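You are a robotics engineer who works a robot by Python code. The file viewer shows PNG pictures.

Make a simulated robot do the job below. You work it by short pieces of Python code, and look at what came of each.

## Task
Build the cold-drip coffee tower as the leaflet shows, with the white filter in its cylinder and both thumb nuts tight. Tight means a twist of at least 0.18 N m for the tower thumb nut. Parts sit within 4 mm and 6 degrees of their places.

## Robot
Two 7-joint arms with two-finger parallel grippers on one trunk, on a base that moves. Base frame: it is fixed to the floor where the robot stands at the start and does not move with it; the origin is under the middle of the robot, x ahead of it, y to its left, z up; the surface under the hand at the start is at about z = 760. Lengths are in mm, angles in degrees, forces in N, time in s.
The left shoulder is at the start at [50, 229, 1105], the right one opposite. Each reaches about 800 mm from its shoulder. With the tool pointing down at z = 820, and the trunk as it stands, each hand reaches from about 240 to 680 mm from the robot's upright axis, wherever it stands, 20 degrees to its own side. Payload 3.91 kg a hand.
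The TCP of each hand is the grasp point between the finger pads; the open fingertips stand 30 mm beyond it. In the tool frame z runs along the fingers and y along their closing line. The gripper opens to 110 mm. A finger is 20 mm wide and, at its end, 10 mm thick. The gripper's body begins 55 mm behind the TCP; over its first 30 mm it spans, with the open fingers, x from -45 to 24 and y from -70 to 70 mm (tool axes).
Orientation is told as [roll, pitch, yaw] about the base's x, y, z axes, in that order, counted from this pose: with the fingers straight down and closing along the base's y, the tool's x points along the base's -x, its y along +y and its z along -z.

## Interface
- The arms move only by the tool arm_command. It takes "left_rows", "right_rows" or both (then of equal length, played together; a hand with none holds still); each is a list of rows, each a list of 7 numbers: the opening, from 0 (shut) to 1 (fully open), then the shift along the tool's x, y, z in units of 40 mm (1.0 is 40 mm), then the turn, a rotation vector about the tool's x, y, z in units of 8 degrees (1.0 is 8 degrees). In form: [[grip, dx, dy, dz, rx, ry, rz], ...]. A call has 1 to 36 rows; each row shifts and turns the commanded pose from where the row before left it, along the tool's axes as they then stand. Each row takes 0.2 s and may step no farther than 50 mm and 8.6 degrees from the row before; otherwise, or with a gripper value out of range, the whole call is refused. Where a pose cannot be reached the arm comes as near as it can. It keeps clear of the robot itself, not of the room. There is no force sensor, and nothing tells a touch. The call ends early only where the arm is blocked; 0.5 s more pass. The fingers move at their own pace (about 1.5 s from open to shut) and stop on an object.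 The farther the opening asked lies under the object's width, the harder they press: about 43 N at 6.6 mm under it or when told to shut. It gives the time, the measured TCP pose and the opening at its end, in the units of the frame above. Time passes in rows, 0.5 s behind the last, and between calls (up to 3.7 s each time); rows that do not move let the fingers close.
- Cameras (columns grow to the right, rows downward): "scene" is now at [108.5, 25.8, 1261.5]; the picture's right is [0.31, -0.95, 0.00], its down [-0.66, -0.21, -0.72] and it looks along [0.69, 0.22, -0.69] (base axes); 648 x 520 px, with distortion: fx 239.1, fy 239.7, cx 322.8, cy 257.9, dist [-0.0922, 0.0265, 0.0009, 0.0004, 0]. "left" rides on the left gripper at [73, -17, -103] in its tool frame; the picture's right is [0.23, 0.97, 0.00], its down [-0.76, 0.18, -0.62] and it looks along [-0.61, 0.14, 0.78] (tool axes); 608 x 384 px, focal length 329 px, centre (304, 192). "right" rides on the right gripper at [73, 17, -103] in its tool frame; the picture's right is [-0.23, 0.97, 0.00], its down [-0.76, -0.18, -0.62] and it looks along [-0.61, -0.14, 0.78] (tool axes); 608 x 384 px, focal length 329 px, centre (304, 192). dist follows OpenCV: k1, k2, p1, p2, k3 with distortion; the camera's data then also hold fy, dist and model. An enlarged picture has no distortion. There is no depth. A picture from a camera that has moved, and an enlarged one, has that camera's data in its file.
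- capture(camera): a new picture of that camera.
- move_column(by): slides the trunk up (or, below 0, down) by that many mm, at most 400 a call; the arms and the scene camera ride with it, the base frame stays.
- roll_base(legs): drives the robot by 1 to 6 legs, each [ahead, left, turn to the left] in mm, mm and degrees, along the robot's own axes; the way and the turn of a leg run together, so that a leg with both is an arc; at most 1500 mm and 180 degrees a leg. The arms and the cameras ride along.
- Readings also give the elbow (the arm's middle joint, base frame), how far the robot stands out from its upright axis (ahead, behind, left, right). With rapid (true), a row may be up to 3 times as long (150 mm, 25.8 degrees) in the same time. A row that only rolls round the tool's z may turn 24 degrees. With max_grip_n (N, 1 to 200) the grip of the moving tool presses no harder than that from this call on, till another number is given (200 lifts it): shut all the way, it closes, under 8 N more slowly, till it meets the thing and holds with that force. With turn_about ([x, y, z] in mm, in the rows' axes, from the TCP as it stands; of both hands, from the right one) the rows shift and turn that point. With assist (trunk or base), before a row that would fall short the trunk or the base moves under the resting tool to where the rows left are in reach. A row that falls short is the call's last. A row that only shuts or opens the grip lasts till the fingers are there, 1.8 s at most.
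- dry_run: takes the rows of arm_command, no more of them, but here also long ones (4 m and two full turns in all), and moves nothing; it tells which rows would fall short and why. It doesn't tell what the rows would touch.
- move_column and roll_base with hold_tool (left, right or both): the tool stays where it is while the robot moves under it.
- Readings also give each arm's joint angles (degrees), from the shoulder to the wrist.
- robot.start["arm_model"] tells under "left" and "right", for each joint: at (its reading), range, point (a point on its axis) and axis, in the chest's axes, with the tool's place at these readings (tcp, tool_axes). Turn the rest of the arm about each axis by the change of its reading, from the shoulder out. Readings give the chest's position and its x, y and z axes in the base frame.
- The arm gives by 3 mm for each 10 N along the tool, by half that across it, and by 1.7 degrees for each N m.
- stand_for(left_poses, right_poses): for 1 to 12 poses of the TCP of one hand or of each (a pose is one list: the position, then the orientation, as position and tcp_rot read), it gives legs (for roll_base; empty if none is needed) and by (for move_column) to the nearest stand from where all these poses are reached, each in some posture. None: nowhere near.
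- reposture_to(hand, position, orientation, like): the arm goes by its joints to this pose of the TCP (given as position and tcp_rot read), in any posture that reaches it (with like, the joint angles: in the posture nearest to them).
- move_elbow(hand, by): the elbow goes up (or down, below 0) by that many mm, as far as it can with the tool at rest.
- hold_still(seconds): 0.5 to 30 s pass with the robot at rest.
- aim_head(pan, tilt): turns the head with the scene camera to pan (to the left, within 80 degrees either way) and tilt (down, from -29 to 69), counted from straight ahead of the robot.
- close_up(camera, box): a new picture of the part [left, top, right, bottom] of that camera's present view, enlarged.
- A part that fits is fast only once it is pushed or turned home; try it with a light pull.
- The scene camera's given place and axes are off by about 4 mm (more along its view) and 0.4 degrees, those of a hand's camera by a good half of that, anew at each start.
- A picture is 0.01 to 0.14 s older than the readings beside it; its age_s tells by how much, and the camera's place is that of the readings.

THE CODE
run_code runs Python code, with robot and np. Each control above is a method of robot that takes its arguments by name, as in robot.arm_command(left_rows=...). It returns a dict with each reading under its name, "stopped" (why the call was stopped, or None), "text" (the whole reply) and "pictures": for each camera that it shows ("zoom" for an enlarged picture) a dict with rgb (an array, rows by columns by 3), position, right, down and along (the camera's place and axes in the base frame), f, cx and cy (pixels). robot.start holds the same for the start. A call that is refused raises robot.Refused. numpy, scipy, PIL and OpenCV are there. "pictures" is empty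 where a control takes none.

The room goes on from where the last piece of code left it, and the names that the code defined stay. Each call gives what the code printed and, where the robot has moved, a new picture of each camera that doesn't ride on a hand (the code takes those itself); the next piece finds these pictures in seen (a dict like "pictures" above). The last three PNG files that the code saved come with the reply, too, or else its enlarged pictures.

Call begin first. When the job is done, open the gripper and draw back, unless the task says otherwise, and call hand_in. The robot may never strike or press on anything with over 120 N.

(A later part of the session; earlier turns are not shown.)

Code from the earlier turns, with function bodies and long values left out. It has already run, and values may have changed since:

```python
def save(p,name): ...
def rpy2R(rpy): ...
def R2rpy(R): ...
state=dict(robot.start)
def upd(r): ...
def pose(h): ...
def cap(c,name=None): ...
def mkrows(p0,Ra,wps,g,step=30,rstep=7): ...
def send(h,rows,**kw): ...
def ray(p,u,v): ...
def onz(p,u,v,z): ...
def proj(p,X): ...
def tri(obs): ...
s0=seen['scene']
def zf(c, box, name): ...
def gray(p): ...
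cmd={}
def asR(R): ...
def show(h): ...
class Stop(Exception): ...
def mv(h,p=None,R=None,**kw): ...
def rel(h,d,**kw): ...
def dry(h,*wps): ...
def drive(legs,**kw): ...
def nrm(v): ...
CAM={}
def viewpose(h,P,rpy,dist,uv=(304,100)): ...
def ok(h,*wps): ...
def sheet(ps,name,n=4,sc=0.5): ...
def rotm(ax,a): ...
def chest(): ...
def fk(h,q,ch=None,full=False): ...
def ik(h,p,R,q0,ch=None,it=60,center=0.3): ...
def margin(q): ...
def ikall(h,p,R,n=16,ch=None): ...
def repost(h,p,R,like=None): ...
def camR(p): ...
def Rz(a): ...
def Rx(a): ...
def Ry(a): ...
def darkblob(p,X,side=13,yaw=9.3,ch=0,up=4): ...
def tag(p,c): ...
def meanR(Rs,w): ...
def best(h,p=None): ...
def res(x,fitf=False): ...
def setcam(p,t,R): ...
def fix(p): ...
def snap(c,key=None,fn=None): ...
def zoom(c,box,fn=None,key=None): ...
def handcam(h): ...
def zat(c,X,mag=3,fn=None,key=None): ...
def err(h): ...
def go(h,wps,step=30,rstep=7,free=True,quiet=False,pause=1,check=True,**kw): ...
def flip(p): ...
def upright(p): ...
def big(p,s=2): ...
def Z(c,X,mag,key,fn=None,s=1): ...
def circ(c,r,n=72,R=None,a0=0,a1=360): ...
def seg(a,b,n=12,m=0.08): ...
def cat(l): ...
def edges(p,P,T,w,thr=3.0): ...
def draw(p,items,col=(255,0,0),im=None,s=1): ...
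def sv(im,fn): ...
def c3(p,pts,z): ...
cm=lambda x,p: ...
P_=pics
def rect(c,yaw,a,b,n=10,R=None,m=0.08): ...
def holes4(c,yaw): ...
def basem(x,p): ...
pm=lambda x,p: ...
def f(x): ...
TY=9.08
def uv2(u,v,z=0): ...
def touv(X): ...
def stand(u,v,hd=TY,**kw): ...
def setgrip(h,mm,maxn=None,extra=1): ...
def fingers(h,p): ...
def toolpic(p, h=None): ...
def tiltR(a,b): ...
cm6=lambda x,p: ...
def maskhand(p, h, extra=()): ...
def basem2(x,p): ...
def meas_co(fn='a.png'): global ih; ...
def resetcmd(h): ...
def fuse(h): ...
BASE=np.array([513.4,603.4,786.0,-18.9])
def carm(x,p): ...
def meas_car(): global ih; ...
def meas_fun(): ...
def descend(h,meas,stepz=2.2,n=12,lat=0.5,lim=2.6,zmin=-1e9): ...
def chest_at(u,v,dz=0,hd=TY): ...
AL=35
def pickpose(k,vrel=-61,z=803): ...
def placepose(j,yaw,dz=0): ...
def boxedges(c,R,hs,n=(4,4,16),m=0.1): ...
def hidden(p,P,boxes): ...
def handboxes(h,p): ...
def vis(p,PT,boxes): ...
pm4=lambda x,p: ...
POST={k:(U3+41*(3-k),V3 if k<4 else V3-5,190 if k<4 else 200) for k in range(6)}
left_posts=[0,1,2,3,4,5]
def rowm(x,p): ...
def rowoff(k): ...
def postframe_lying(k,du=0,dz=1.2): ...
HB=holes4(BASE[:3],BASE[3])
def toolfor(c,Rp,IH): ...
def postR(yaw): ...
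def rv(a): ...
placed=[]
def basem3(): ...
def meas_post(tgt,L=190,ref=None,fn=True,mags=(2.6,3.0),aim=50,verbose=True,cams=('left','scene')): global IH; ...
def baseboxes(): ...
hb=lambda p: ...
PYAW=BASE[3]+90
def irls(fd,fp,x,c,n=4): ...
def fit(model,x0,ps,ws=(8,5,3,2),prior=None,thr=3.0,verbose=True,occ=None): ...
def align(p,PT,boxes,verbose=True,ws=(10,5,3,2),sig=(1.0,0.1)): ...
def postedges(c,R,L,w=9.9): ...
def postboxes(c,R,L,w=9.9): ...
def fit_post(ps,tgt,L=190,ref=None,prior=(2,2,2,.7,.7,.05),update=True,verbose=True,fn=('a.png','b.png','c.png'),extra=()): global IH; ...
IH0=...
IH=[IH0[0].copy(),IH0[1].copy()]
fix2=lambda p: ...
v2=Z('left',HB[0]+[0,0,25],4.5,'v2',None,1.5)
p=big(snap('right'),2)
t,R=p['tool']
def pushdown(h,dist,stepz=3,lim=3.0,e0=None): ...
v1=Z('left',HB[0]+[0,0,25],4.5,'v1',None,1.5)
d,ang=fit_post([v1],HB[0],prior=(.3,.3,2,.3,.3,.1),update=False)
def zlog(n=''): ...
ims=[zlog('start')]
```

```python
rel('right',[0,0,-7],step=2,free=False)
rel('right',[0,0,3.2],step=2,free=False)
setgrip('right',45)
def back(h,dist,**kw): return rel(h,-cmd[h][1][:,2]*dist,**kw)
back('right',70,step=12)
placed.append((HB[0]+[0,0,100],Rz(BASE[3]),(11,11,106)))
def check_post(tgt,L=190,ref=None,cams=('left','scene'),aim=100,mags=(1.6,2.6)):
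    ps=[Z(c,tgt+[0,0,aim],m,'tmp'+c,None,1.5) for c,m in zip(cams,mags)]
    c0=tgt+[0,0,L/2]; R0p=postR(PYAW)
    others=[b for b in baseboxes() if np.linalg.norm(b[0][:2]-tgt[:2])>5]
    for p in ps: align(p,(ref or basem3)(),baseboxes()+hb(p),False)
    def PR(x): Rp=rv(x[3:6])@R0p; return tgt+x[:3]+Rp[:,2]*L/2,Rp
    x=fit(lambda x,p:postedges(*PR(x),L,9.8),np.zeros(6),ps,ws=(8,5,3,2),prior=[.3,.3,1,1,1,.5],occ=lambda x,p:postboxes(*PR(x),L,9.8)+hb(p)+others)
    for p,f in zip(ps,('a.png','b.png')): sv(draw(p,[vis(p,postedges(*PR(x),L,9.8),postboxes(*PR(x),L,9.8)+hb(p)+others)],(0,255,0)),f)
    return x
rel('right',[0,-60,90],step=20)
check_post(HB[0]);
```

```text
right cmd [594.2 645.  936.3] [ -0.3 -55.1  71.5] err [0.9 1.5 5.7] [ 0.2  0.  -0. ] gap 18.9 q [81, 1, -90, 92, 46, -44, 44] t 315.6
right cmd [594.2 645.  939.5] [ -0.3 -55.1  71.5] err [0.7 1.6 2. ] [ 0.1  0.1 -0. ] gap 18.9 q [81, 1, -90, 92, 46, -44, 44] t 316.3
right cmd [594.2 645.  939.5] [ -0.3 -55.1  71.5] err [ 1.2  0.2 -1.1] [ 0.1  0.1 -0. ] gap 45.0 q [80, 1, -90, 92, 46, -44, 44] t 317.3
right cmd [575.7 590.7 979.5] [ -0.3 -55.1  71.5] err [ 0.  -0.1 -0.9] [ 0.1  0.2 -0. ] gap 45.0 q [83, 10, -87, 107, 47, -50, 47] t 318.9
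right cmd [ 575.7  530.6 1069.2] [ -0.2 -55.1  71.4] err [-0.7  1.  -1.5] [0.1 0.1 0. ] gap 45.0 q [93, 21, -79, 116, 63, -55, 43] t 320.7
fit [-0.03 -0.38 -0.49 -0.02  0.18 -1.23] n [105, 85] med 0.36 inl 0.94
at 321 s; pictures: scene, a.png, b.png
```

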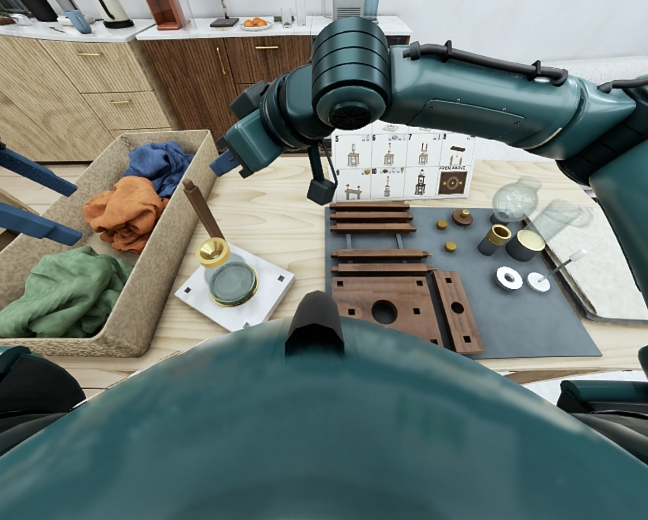

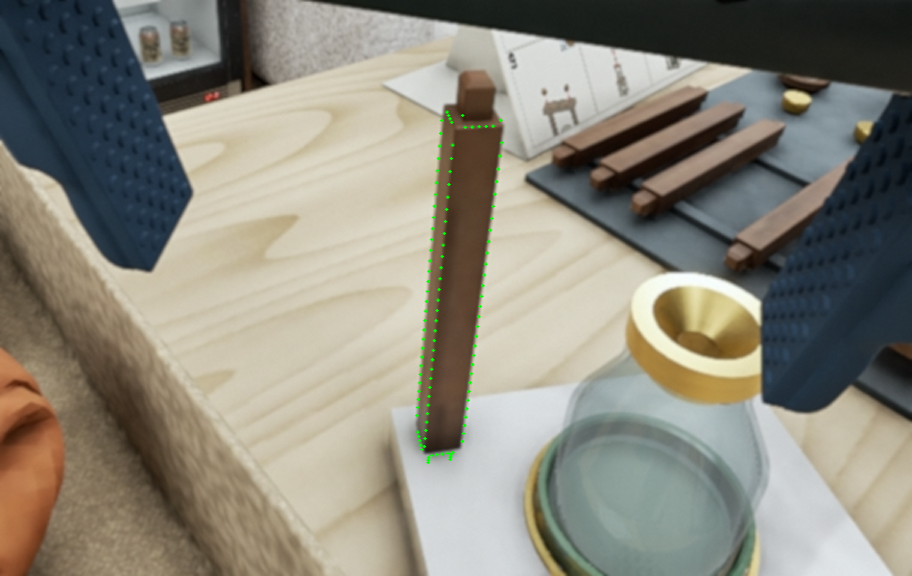

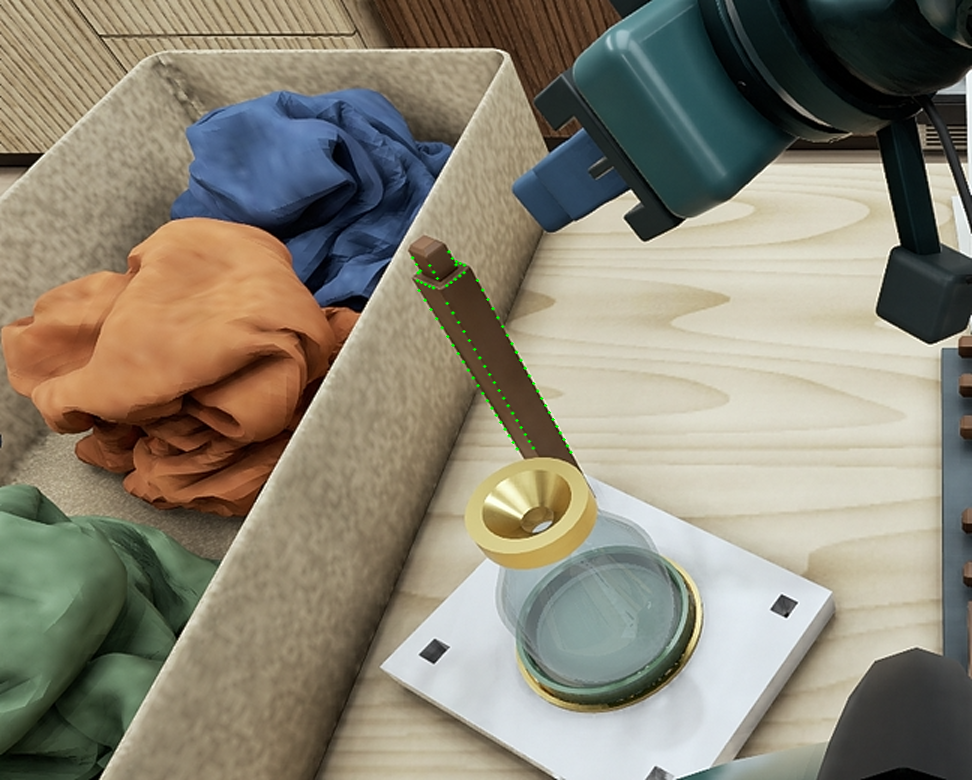

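```python
mv('right',[560,430,1100],[0,-40,50])
go('right',[([560,300,1100],[0,-10,-10]),([540,150,1080],[0,20,-81])])
a=Z('scene',[880,220,880],2.6,'leafB','a.png',1.5)
b=Z('scene',[760,-40,850],4,'glassB','b.png',1.5)
print(onz(s0,282,206,763),onz(s0,394,214,763))
```

```text
right cmd [ 560.  430. 1100.] [  0. -40.  50.] err [ 0.8  1.  -0.3] [-0.  -0.3  0.2] gap 45.0 q [105, 28, -75, 125, 79, -79, 60] t 321.9
right cmd [ 540.  150. 1080.] [  0.  20. -81.] err [ 0.2  0.1 -2.1] [ 0.1 -0.  -0.2] gap 45.0 q [115, 78, -84, 125, 125, -95, 145] t 326.7
[838.43 433.8  763.  ] [919.61   6.26 763.  ]
at 327 s; pictures: scene, a.png, b.png
```

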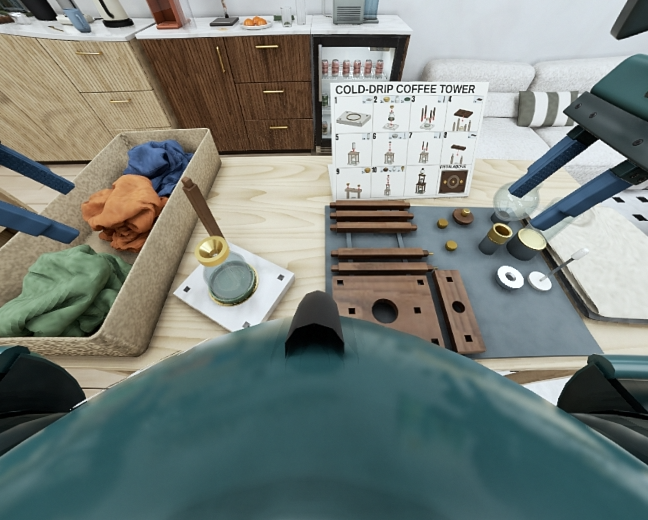

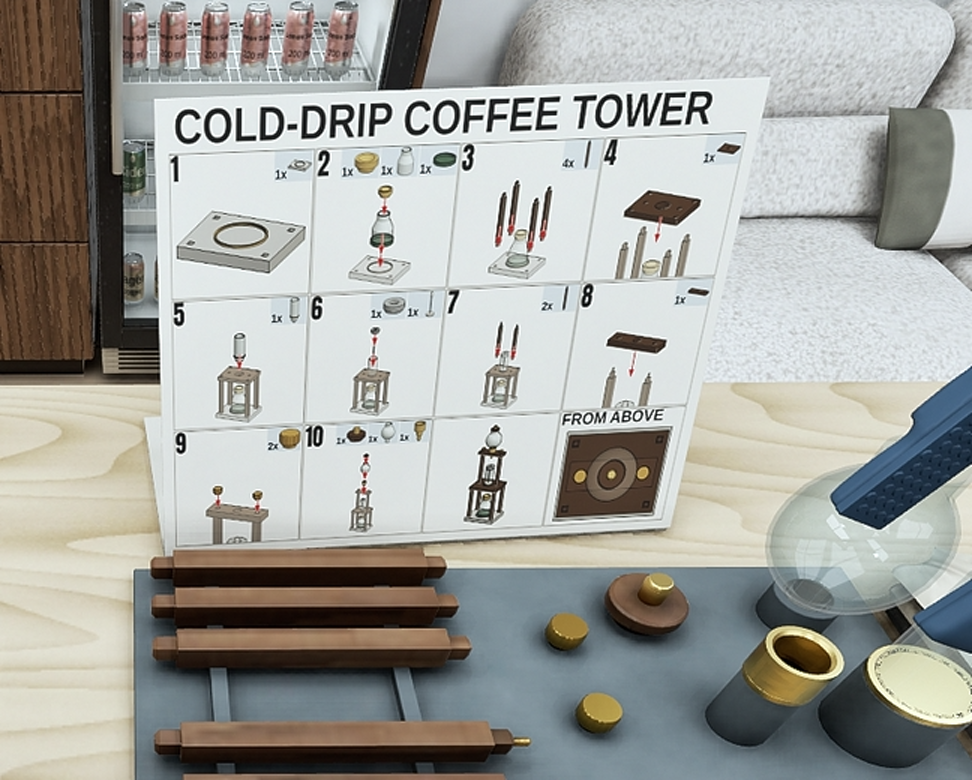

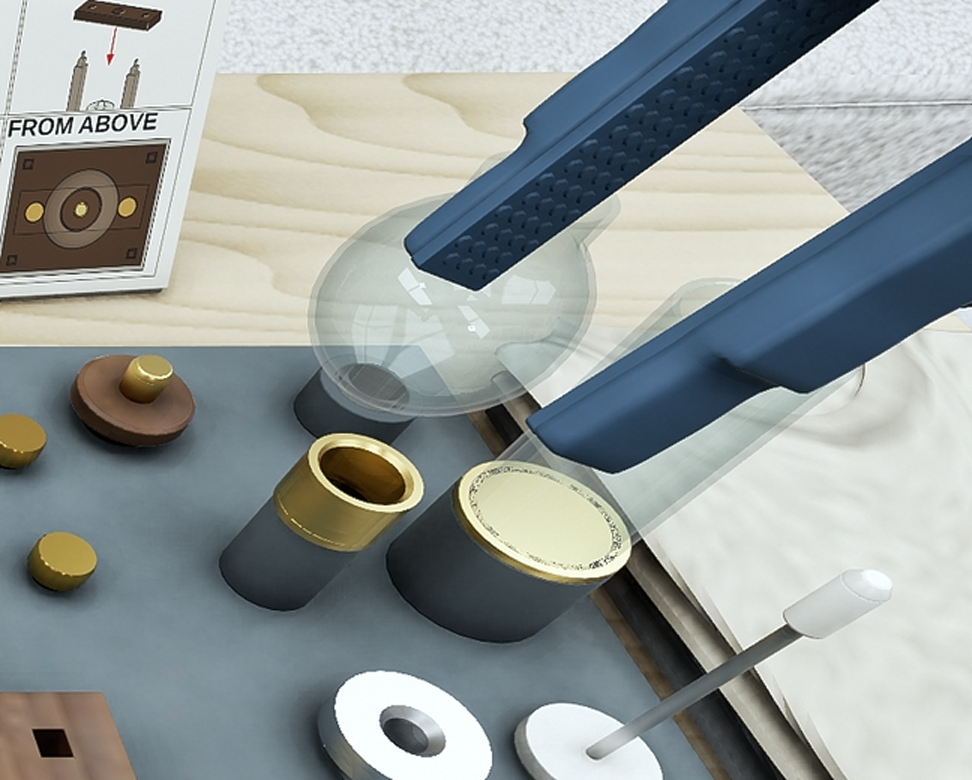

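```python
s0['raw']=(np.array(s0['position']),camR(s0)) if 'raw' not in s0 else s0['raw']; s0['cam']='scene'; fix(s0)
for ua,ub in[((283,125),(154,99)),((399,127),(770,77)),((393.5,213),(669,526))]:
    X,e=tri([(s0,*ua),(a,*ub)]); print(touv(X),e)
print(touv(onz(P_['pB1'],317,66,764)),touv(onz(a,669,526,765)))
def pickpose(k,vrel=-61,z=803.5):
    return uv2(POST[k][0]-1.2,POST[k][1]+vrel,z),rpy2R([0,AL,TY-90])
def pick_post(k,vrel=-61):
    global IH
    pp,R=pickpose(k,vrel)
    setgrip('right',27,extra=0)
    go('right',[(pp+uv2(-30,0,170),R),(pp+[0,0,70],R)],pause=1)
    mv('right',pp+[0,0,32],R,step=15,pause=2)
    d=rowoff(k)
    rel('right',uv2(-d[0],0,-14),step=8,pause=1)
    d=rowoff(k); assert abs(d[0])<2.2
    rel('right',uv2(-d[0]*0.8,0,803.5-cmd['right'][0][2]),step=5,pause=2,free=False)
    d=rowoff(k); assert abs(d[0])<2.2 and err('right')[0][2]<2.5
    print(state['right_elbow'])
def lift_post(k):
    global IH
    setgrip('right',0,200)
    assert 17<state['right_finger_gap']<21
    t,R=best('right'); c,Rp=postframe_lying(k)
    IH=[R.T@(c-t),IH0[1].copy()]; IH[0][1]=0; print(IH[0])
    left_posts.remove(k)
    rel('right',[0,0,50],step=10)
    rel('right',uv2(700-POST[k][0],0,150),step=25)
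    go('right',[([620,300,1090],[0,10,-55]),([580,330,1100],[0,-20,10]),([550,400,1110],[0,AL-90,BASE[3]+90])],rstep=6)
pick_post(2)
```

```text
[1030.95  299.68 1024.91] [0.26, 0.26]
[1061.92 -117.18 1026.18] [1.13, 1.13]
[ 925.84 -138.69  755.14] [0.67, 0.67]
[882.92 287.77 764.  ] [ 915.23 -130.21  765.  ]
right cmd [ 540.1  150.1 1078.7] [  0.  20. -81.] err [ 0.3 -0.2 -0.7] [ 0.1  0.  -0.2] gap 26.9 q [115, 78, -84, 125, 125, -95, 145] t 327.2
right cmd [732.6 245.8 873.5] [ -0.   35.  -80.9] err [-0.7  0.3  1. ] [ 0.  -0.1  0.1] gap 26.9 q [82, 50, -93, 84, 118, -63, 115] t 330.1
right cmd [732.6 245.8 835.5] [ -0.   35.  -80.9] err [-0.2  0.3  1.1] [-0.  -0.2  0.1] gap 26.9 q [80, 49, -96, 82, 118, -59, 111] t 331.2
fit [-0.64 -0.    1.28  0.08 19.7 ] n [138] med 0.49 inl 0.78
tcp - post top centre (u,v,z) [ -0.41 -60.82  40.41]
right cmd [732.9 246.  822. ] [  0.   35.  -80.9] err [ 0.6 -0.1  0.7] [ 0.  -0.   0.1] gap 26.9 q [78, 48, -96, 81, 118, -58, 110] t 331.9
fit [-0.97 -0.    0.73  0.08 19.7 ] n [133] med 0.67 inl 0.65
tcp - post top centre (u,v,z) [  0.73 -61.36  26.97]
right cmd [732.5 245.8 803.5] [  0.   35.  -80.9] err [ 0.8 -1.3  0. ] [ 0.  -0.1  0. ] gap 26.9 q [76, 47, -95, 79, 118, -57, 108] t 333.1
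fit [-0.72 -0.    0.7   0.01 19.7 ] n [104] med 0.77 inl 0.63
tcp - post top centre (u,v,z) [  0.29 -62.54   7.79]
[525.1, -42.3, 1047.8]
at 333 s; pictures: scene, a.png
```

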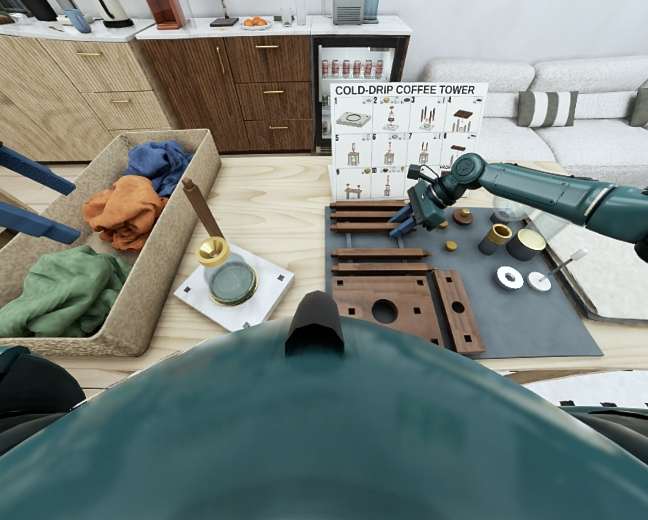

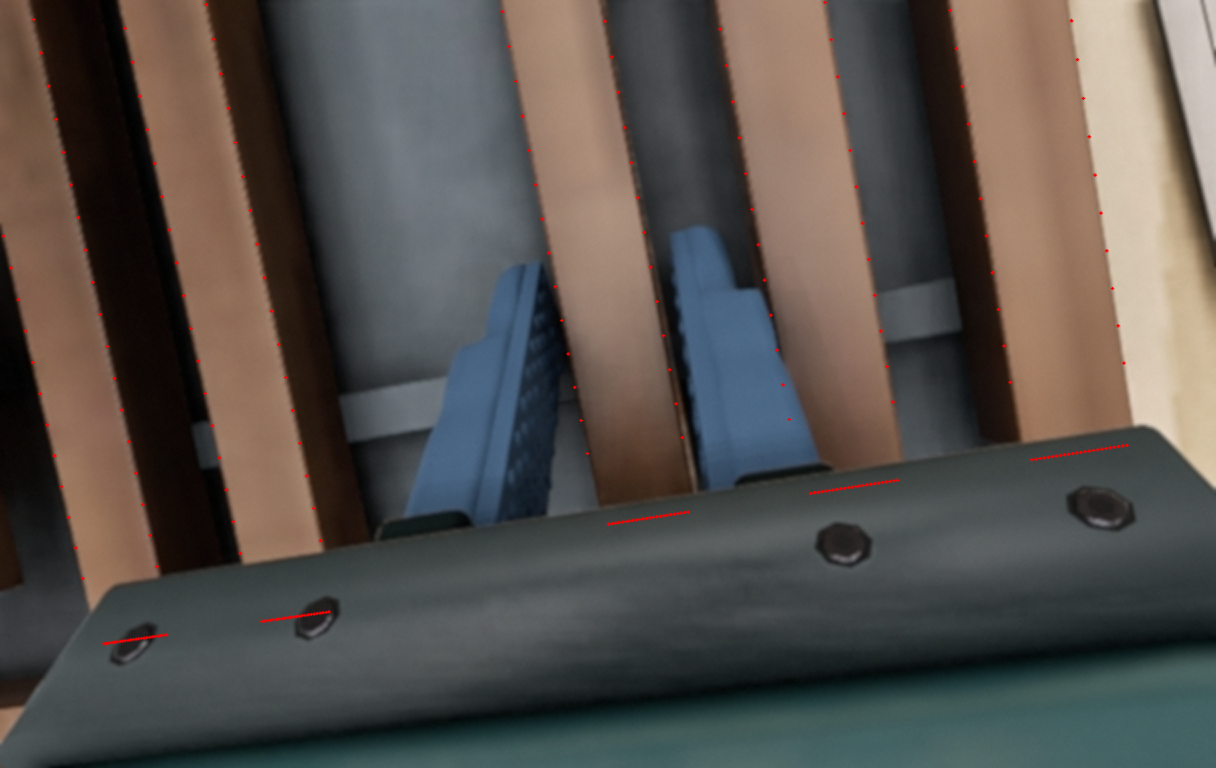

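```python
lift_post(2)
p,R=viewpose('left',HB[3]+[0,0,40],[0,-15,-115],440); print(p)
mv('left',[520,880,1090],[0,-15,-100])
stand(235,365)
mv('left',p,R)
def hover_post(tgt,L=190,gap=26,up=130):
    t,R=toolfor(tgt+[0,0,L/2+gap],postR(PYAW),IH)
    go('right',[(t+[0,0,up],R)],step=20); go('right',[(t,R)],step=15,pause=2); print(state['right_elbow'])
def views(tgt,mags=(3,4),aim=40,cams=('left','scene')): return [Z(c,tgt+[0,0,aim],m,'tmp'+c,None,1.5) for c,m in zip(cams,mags)]
hover_post(HB[3])
d,ang=fit_post(views(HB[3]),HB[3])
```

```text
right cmd [732.5 245.8 803.5] [  0.   35.  -80.9] err [ 0.3 -1.3  0.4] [ 0.  -0.1  0. ] gap 19.0 q [76, 48, -95, 80, 118, -57, 108] t 333.9
[40.8   0.   50.22]
right cmd [732.5 245.8 853.5] [  0.   35.  -80.9] err [ 0.5 -0.6 -0.3] [-0.1 -0.2  0.1] gap 19.0 q [82, 50, -95, 84, 118, -61, 113] t 335.5
right cmd [ 670.   235.7 1003.4] [  0.1  35.  -80.9] err [ 0.2 -0.2 -0.9] [-0.1 -0.1  0. ] gap 19.2 q [97, 60, -90, 102, 121, -72, 130] t 337.3
right cmd [ 550.  400. 1110.] [ -0.  -55.   71.1] err [-0.1 -0.3  0.7] [-0.2  0.2 -0.1] gap 19.2 q [101, 46, -74, 133, 84, -54, 35] t 343.8
[ 531.98  868.01 1096.92]
left cmd [ 520.  880. 1090.] [   0.  -15. -100.] err [-0.4  0.3 -0.8] [-0.3  0.2 -0.1] gap 109.8 q [127, 72, -107, 77, 113, -114, -99] t 345.9
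[174.6, 400.3, 9.1] [175.9, 398.2, 1103.7] [485.0, 295.0, 593.0, 505.0] None
stand uv [ 236.54  365.45 1103.7 ]
left cmd [ 532.   868.  1096.9] [  -0.  -15. -115.] err [-1.1  0.2  0.1] [-0.   0.2 -0.2] gap 109.8 q [124, 65, -104, 80, 116, -113, -104] t 348.9
right cmd [ 476.2  686.2 1099.2] [ -0.  -55.   71.1] err [-1.5  1.2 -1.1] [-0.1  0.2 -0.3] gap 19.2 q [104, -4, -82, 103, 61, -59, 59] t 352.0
right cmd [476.2 686.2 969.2] [ -0.  -55.   71.1] err [-0.7 -2.5 -0.9] [-0.1  0.2  0.2] gap 19.2 q [90, -4, -95, 107, 39, -54, 68] t 354.3
[561.5, 266.5, 1107.2]
align left [-0.4   0.79  0.44  0.01  0.02  0.02] n 52 med 0.16 inl 0.92
align scene [-0.08 -0.2   0.22 -0.01 -0.01  0.03] n 39 med 0.23 inl 0.9
fit [-1.14 -1.27 -1.99  0.42 -0.01  0.01  9.82] n [71, 0] med 0.23 inl 0.99
  shoulder-target [-2.38 -4.21 23.07] ang [0.27 0.18 0.2 ] dx [-1.1 -1.3 -2. ]
at 354 s; pictures: scene, a.png, b.png
```

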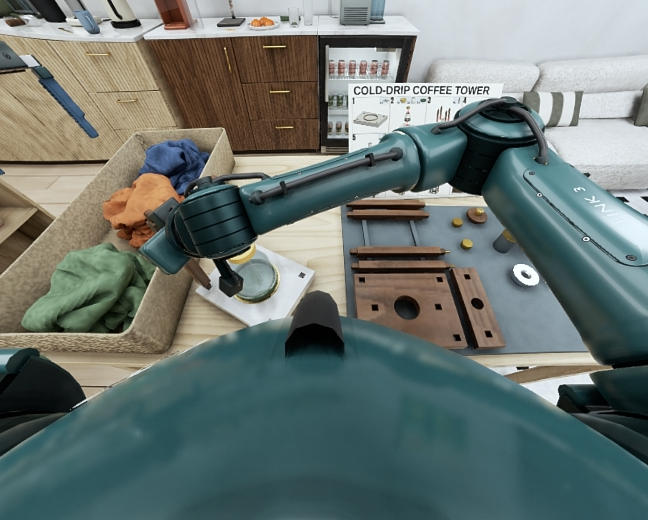

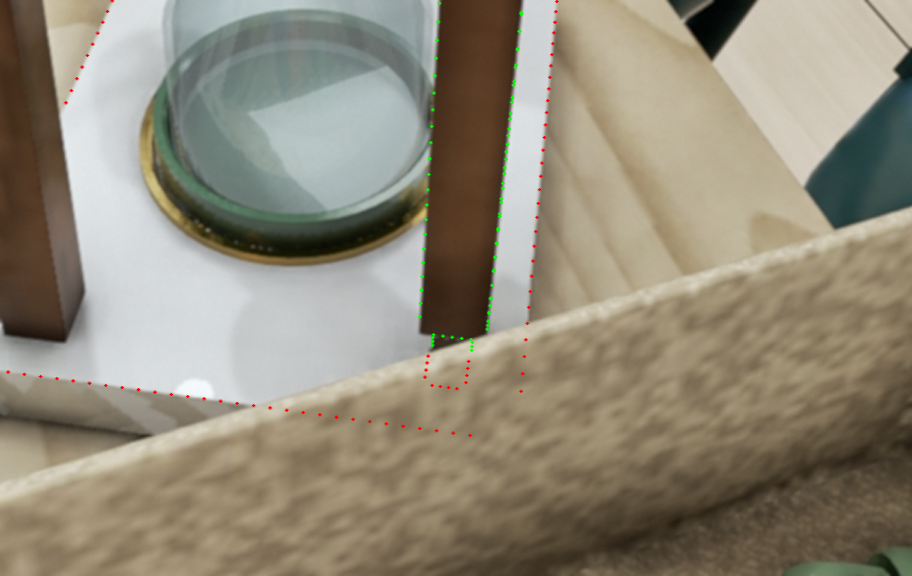

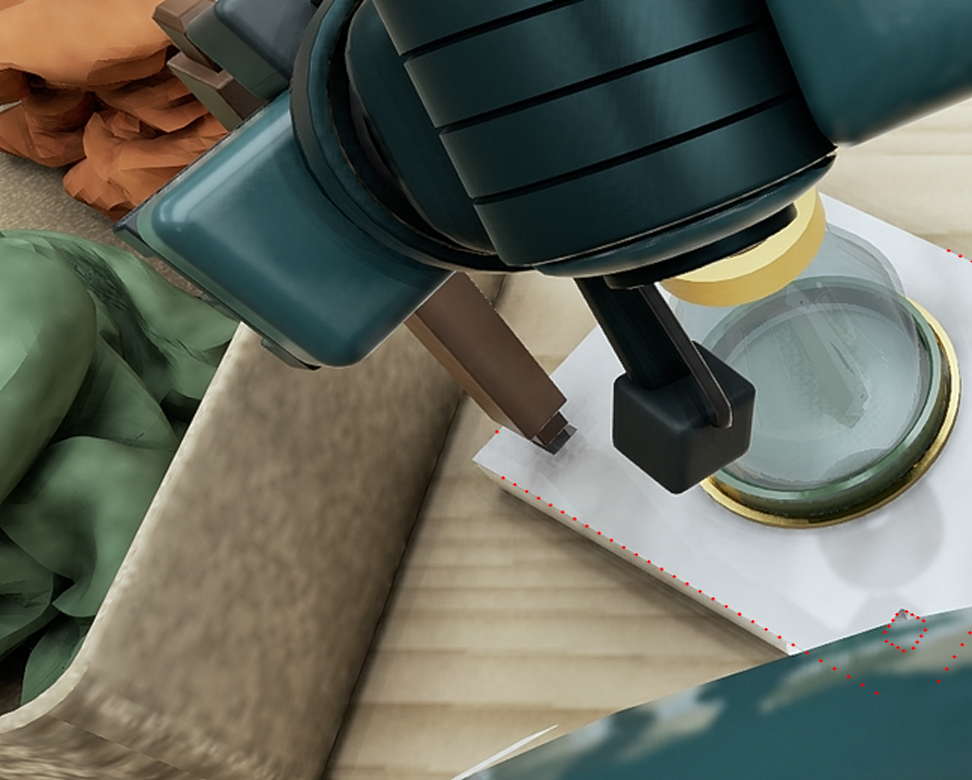

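```python
def handboxes(h,p):
    t,R=best(h,p); g=p['gap'][h]/2
    B=[(t+R@np.array([0,s*(g+8),-12]),R,(12,9,44)) for s in(1,-1)]
    B+=[(t+R@np.array([0,0,-82]),R,(26,max(63,g+16),29)),(t+R@np.array([0,0,-170]),R,(42,42,60)),(t+R@np.array([-38,0,-85]),R,(14,22,24))]
    if p['cam']!=h: B.append((t+R@CAM[h][0]+R@np.array([7,0,-9]),R@CAM[h][1],(17,17,17)))
    return B
IH=[np.array([40.8,0,50.22]),IH0[1].copy()]
p,R=viewpose('left',HB[3]+[0,0,40],[0,-5,-55],420); print(p)
go('left',[([470,860,1100],[0,-10,-85]),(p,R)],pause=2)
ps=views(HB[3])
d,ang=fit_post(ps,HB[3])
```

```text
[ 399.21  781.72 1104.74]
left cmd [ 399.2  781.7 1104.7] [ -0.  -5. -55.] err [ 0.6 -1.8 -1.4] [ 0.  -0.3  0.2] gap 109.8 q [134, 85, -95, 125, 120, -114, -16] t 356.9
align left [-0.41  0.98  0.64  0.01  0.02  0.04] n 68 med 0.15 inl 0.97
align scene [-0.21 -0.26  0.5   0.01 -0.02  0.02] n 48 med 0.27 inl 0.94
fit [-0.96  1.37 -0.31 -0.02  0.19 -0.01  9.84] n [64, 32] med 0.49 inl 0.79
  shoulder-target [-1.69 -2.03 24.61] ang [-0.2   0.42  0.13] dx [-1.   1.4 -0.3]
at 357 s; pictures: scene, a.png, b.png
```

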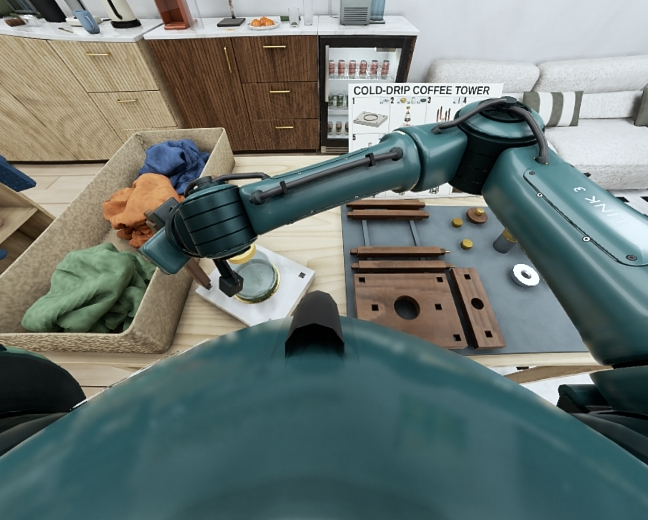

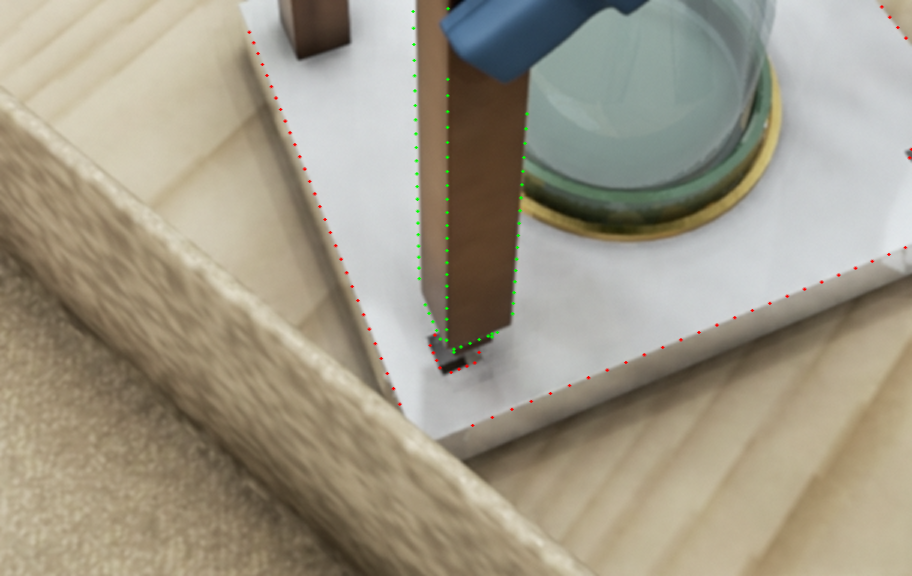

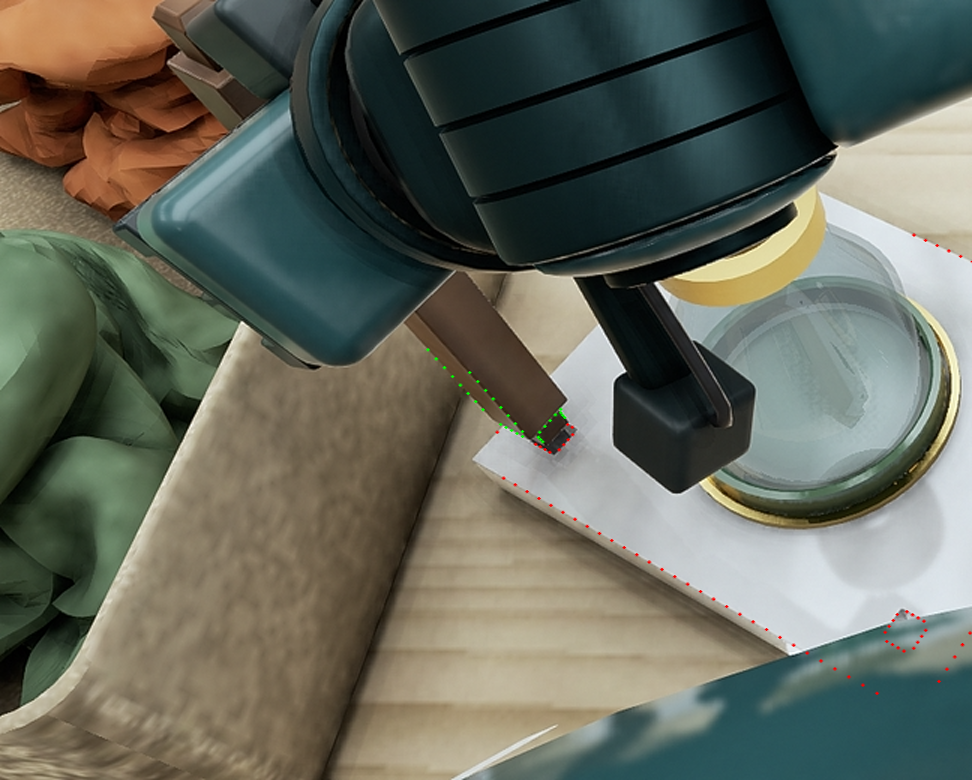

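```python
rel('right',[-d[0],-d[1],19.5-d[2]],step=3,pause=2,free=False)
d,ang=fit_post(views(HB[3],(4.5,5.5),25),HB[3],prior=(2,2,2,.3,.3,.05))
```

```text
right cmd [477.6 687.  963.7] [  0.1 -54.9  71.1] err [ 1.5 -1.1 -0.7] [-0.1  0.1  0. ] gap 19.2 q [89, -4, -96, 106, 38, -54, 68] t 357.7
align left [-0.48  0.48 -0.13  0.03  0.03 -0.02] n 40 med 0.19 inl 0.95
align scene [ 0.15  0.07  0.11 -0.   -0.01  0.06] n 36 med 0.17 inl 0.92
fit [-0.42 -0.32  0.1  -0.01 -0.04 -0.    9.83] n [46, 33] med 0.32 inl 0.82
  shoulder-target [ 0.84  0.31 19.45] ang [-0.19  0.36  0.1 ] dx [-0.4 -0.3  0.1]
at 358 s; pictures: scene, a.png, b.png
```

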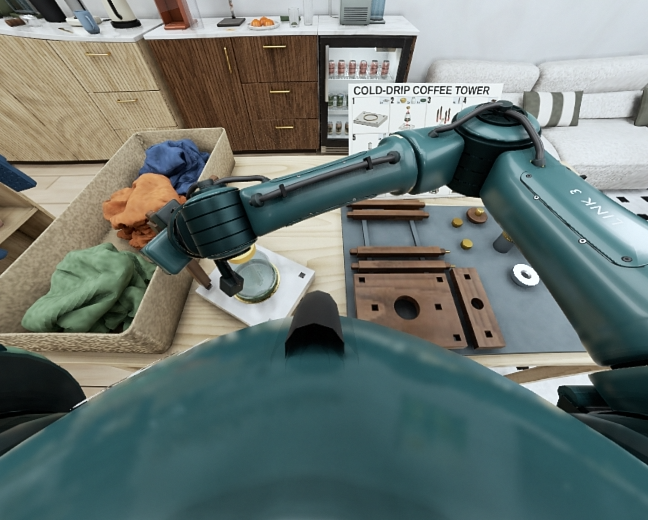

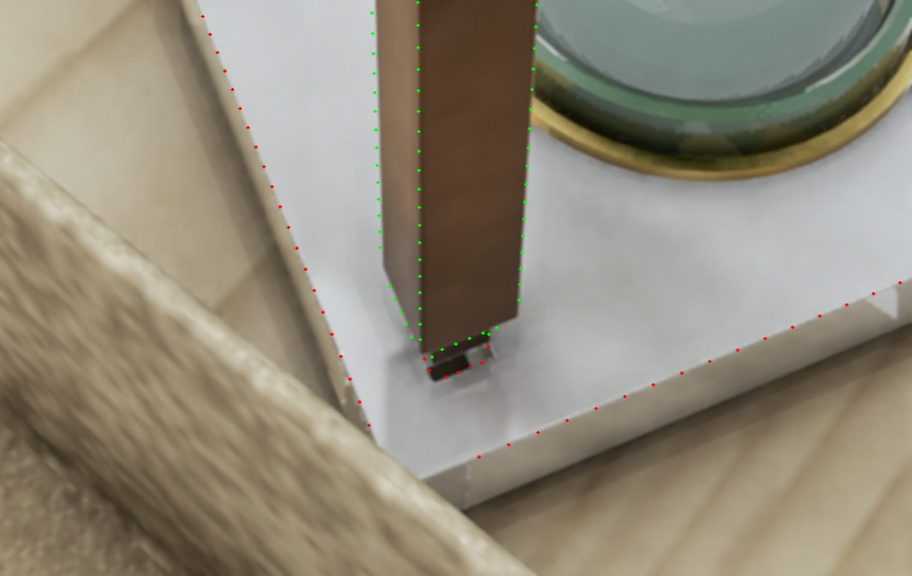

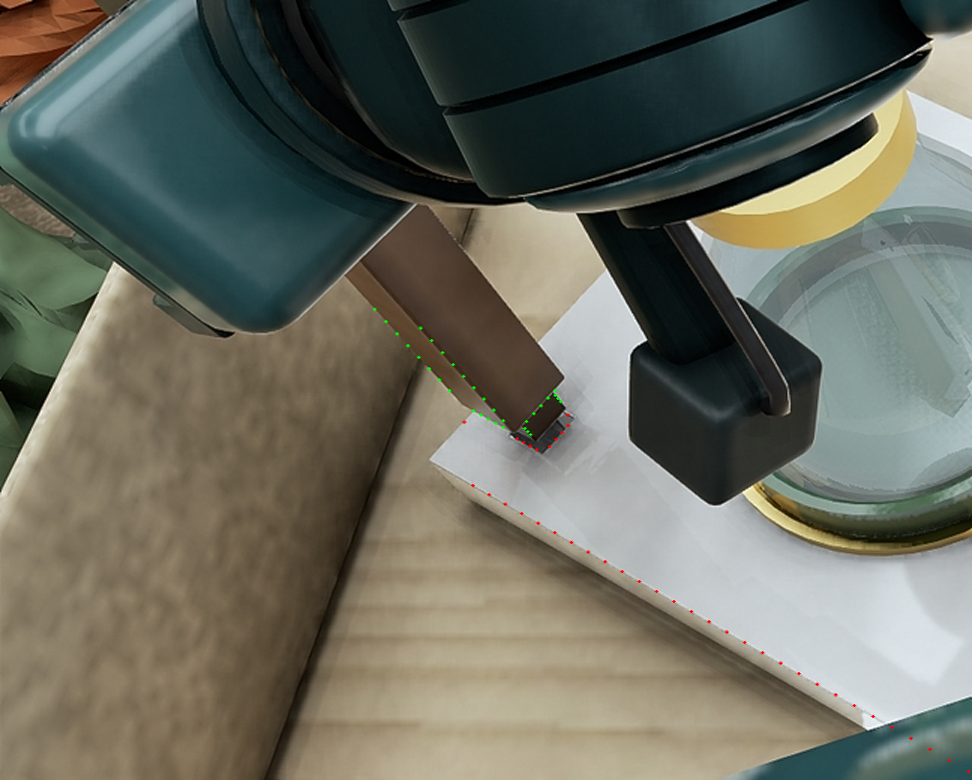

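```python
def insert_post(d,tgt):
    z0=best('right')[0][2]
    rel('right',[-d[0]*.8,-d[1]*.8,0],free=False,quiet=True)
    pushdown('right',d[2]+6,3,3.6,0)
    sunk=z0-best('right')[0][2]; print('sunk',sunk,'of',d[2])
    return abs(sunk-d[2])<2.2
def release_post(tgt,L=190,op=42):
    e=err('right')[0]; rel('right',[0,0,max(0,e[2]-0.8)],step=2,free=False)
    setgrip('right',op)
    back('right',70,step=12)
    placed.append((tgt+[0,0,L/2+5],Rz(BASE[3]),(11,11,L/2+11)))
    rel('right',Rz(PYAW)@np.array([-60,0,90]),step=20)
if insert_post(d,HB[3]):
    release_post(HB[3]); check_post(HB[3])
```

```text
down 3.0 err [ 1.6 -0.9 -0.1] [-0.1  0.1  0. ]
down 6.0 err [ 1.4 -0.6 -0.6] [-0.1  0.1  0.1]
down 9.0 err [ 1.4 -0.8 -0.9] [-0.1  0.1  0.1]
down 12.0 err [ 1.9 -0.5  0.5] [-0.1  0.2  0. ]
down 15.0 err [ 1.7 -0.2  0.2] [-0.1  0.2  0.1]
down 18.0 err [ 1.4 -0.2  0.3] [-0.1  0.2  0.1]
down 21.0 err [ 1.1 -1.   1.3] [-0.   0.   0.1]
down 24.0 err [ 1.3 -1.   4.7] [0.  0.  0.2]
sunk 18.523595646951662 of 19.45475464376341
right cmd [476.9 686.7 943.6] [  0.1 -54.9  71.1] err [ 1.2 -0.9  0.6] [0.  0.1 0.1] gap 19.2 q [86, -4, -97, 106, 35, -53, 68] t 364.9
right cmd [476.9 686.7 943.6] [  0.1 -54.9  71.1] err [ 1.6 -0.9  0.7] [0.  0.2 0. ] gap 42.2 q [86, -4, -97, 106, 35, -53, 68] t 365.9
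right cmd [458.4 632.5 983.9] [  0.1 -54.9  71.1] err [ 0.2  0.7 -0.4] [0.  0.1 0.1] gap 42.2 q [91, 3, -94, 120, 38, -59, 71] t 367.5
right cmd [ 439.1  576.  1073.7] [  0.1 -54.9  71.1] err [ 0.4 -0.2 -0.6] [-0.1  0.1  0. ] gap 42.2 q [102, 12, -81, 131, 57, -65, 70] t 369.1
fit [ 0.39  0.11  0.23 -0.16 -0.1  -0.66] n [121, 37] med 0.6 inl 0.72
at 369 s; pictures: scene, a.png, b.png
```

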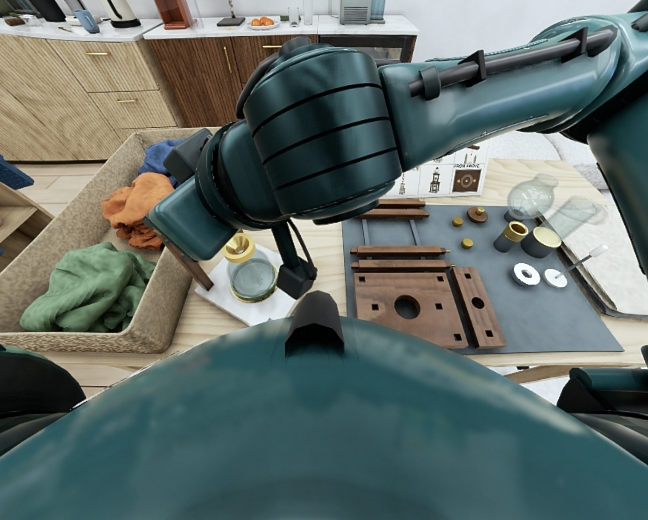

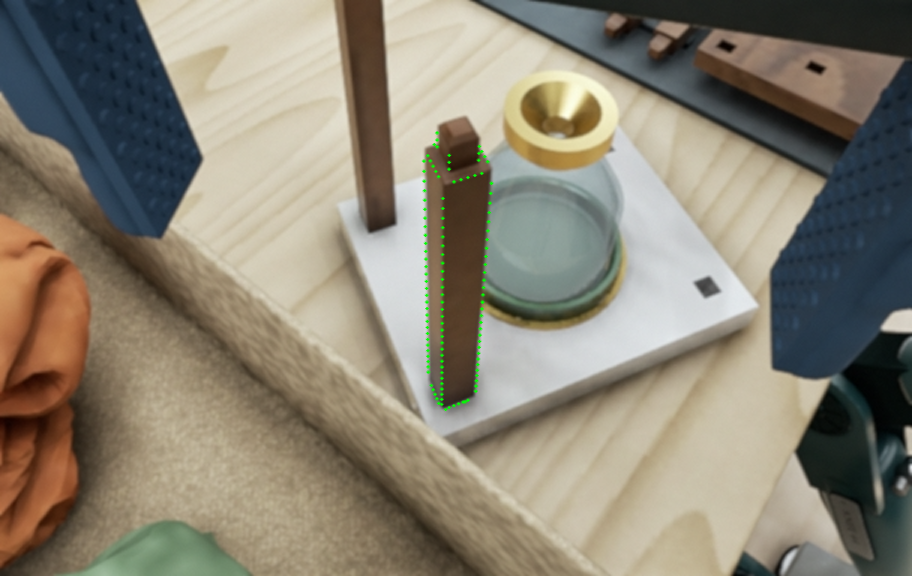

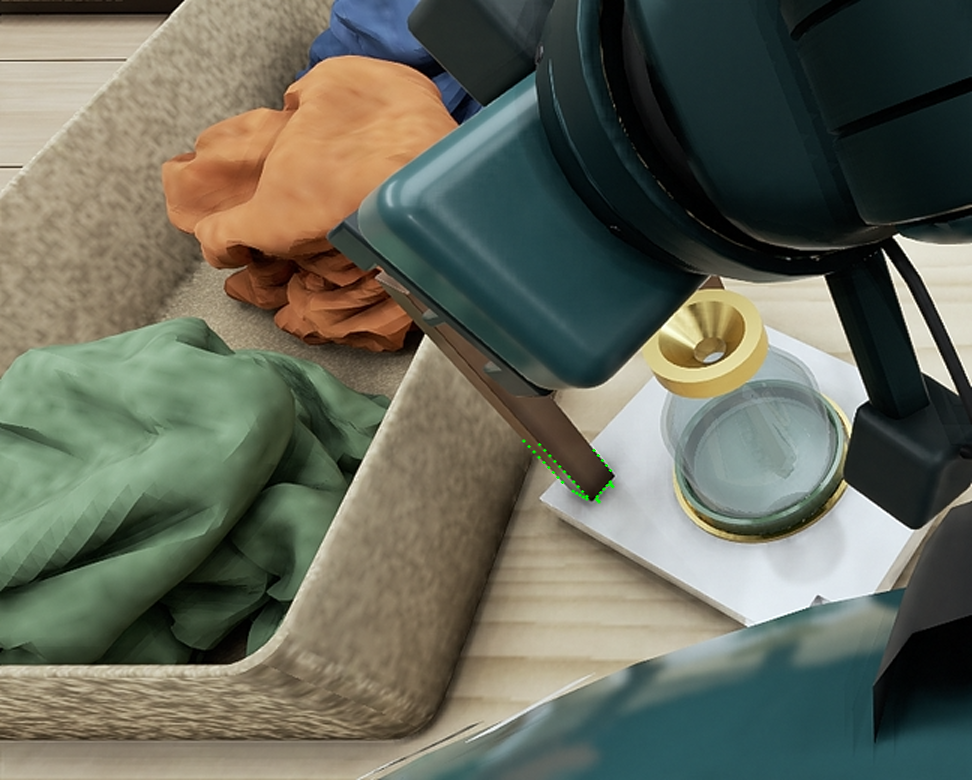

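```python
go('right',[([540,480,1110],[0,-40,50]),([580,330,1100],[0,-10,-10]),([580,200,1080],[0,20,-81])])
mv('left',[480,820,1100],[0,-10,-80])
stand(250,300)
pick_post(1)
```

```text
right cmd [ 580.  200. 1080.] [  0.  20. -81.] err [ 0.   0.7 -0.6] [ 0.3 -0.3  0.1] gap 42.2 q [111, 71, -85, 114, 121, -94, 140] t 374.8
left cmd [ 480.  820. 1100.] [  0. -10. -80.] err [ 0.9 -2.3  0.4] [ 0.   0.2 -0. ] gap 109.8 q [130, 76, -102, 105, 116, -108, -55] t 376.0
[201.5, 335.6, 9.0] [199.3, 337.8, 1105.5] [439.0, 295.0, 587.0, 580.0] None
stand uv [ 250.11  302.11 1105.5 ]
right cmd [ 603.1  139.8 1078.9] [  0.4  20.2 -80.9] err [0. 0. 0.] [0. 0. 0.] gap 26.7 q [111, 71, -85, 114, 121, -94, 140] t 378.8
right cmd [773.1 252.3 873.5] [ -0.   35.  -80.9] err [1.2 0.2 1.4] [0.2 0.3 0.2] gap 26.7 q [83, 42, -92, 73, 120, -66, 112] t 381.3
right cmd [773.1 252.3 835.5] [ -0.   35.  -80.9] err [-1.4 -0.9  1.1] [ 0.2 -0.2 -0.3] gap 26.7 q [79, 42, -92, 73, 118, -62, 110] t 382.5
fit [-0.29 -0.    1.88  0.11 20.1 ] n [94] med 0.26 inl 0.84
tcp - post top centre (u,v,z) [ -2.52 -61.79  39.71]
right cmd [775.  252.3 821.9] [  0.1  35.1 -81. ] err [-1.6 -0.7  0.5] [ 0.1 -0.  -0.2] gap 26.7 q [77, 41, -92, 71, 118, -62, 109] t 383.3
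fit [-0.25 -0.    1.47  0.09 20.13] n [67] med 0.25 inl 0.9
tcp - post top centre (u,v,z) [ -0.78 -61.76  25.91]
right cmd [775.1 252.2 803.5] [  0.1  35.1 -81. ] err [-1.2 -0.4 -0.3] [ 0.1 -0.1 -0.1] gap 26.7 q [75, 40, -91, 69, 118, -61, 107] t 384.6
fit [ 0.41  0.    2.66  0.22 20.1 ] n [50] med 0.25 inl 0.88
tcp - post top centre (u,v,z) [ -0.84 -61.97   5.51]
[552.0, -23.0, 1035.5]
at 385 s; pictures: scene, a.png
```

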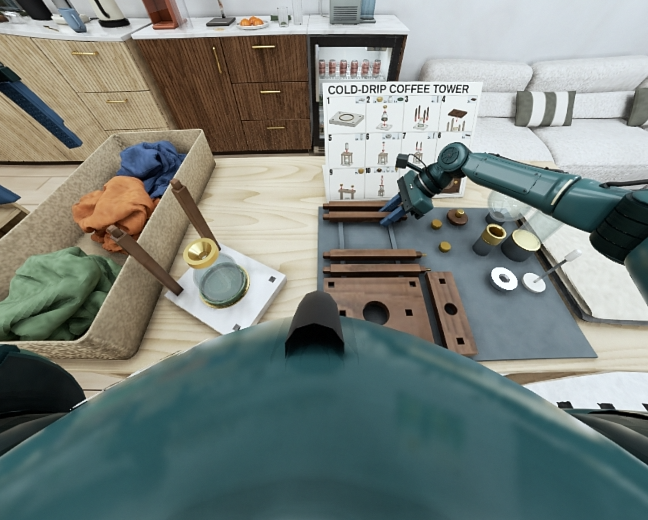

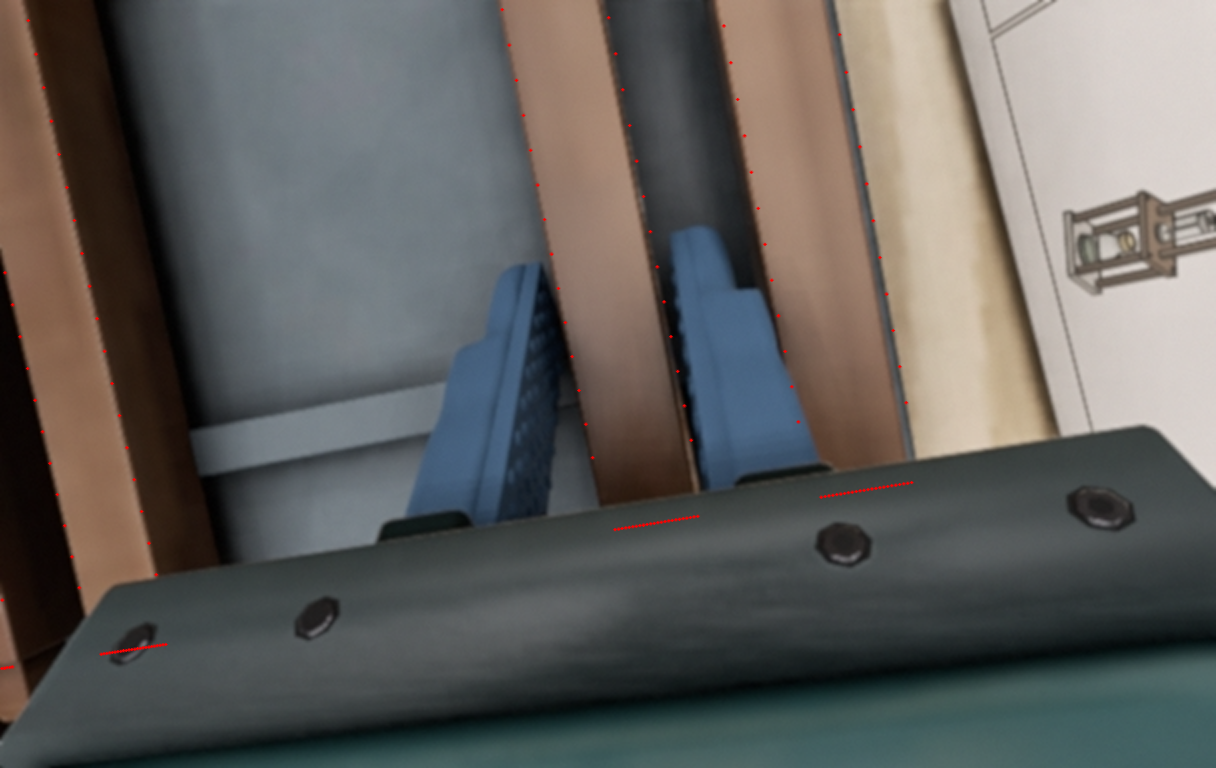

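```python
lift_post(1)
p,R=viewpose('left',HB[1]+[0,0,40],[0,-15,-135],450); print(p)
go('left',[([560,760,1110],[0,-15,-110]),(p,R)])
hover_post(HB[1])
d,ang=fit_post(views(HB[1]),HB[1])
```

```text
right cmd [775.1 252.2 803.5] [  0.1  35.1 -81. ] err [-1.1 -0.4 -0.3] [ 0.1 -0.1 -0.2] gap 18.9 q [75, 40, -91, 69, 118, -61, 107] t 385.4
[40.6   0.   49.45]
right cmd [775.1 252.2 853.5] [  0.1  35.1 -81. ] err [-1.4 -0.8  0.6] [ 0.  -0.1 -0.1] gap 18.9 q [81, 42, -92, 73, 118, -64, 111] t 386.8
right cmd [ 671.6  235.5 1003.7] [  0.2  35.1 -81. ] err [ 1.2 -1.7 -1. ] [ 0.1 -0.  -0.2] gap 18.9 q [95, 59, -87, 104, 119, -71, 133] t 389.0
right cmd [ 550.  400. 1110.] [ -0.  -55.   71.1] err [0.7 0.7 0. ] [-0.1  0.2  0.1] gap 18.9 q [100, 42, -73, 133, 80, -56, 40] t 395.8
[ 651.93  646.74 1104.85]
left cmd [ 651.9  646.7 1104.8] [  -0.  -15. -135.] err [-0.2  1.6  1.4] [-0.2  0.1  0.1] gap 109.8 q [116, 38, -98, 70, 121, -109, -107] t 399.0
right cmd [ 539.3  487.6 1098.6] [ -0.  -55.   71.1] err [-0.5  0.2  1.3] [-0.  -0.2 -0. ] gap 18.9 q [102, 23, -78, 124, 68, -58, 51] t 400.6
right cmd [539.3 487.6 968.6] [ -0.  -55.   71.1] err [-1.8  0.5  1.2] [-0.  -0.2  0.1] gap 18.9 q [85, 24, -90, 128, 41, -54, 57] t 402.8
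[588.1, 57.1, 1072.1]
align left [-0.11 -0.1  -0.17  0.   -0.01  0.02] n 33 med 0.16 inl 1.0
align scene [ 2.07  1.01 -2.76 -0.05 -0.01  0.05] n 80 med 0.2 inl 0.98
fit [-0.37 -1.62 -0.65 -0.34  0.5  -0.01  9.82] n [61, 39] med 0.41 inl 0.74
  shoulder-target [-1.6  -1.22 26.53] ang [-0.38  0.28  0.09] dx [-0.4 -1.6 -0.6]
at 403 s; pictures: scene, a.png, b.png
```

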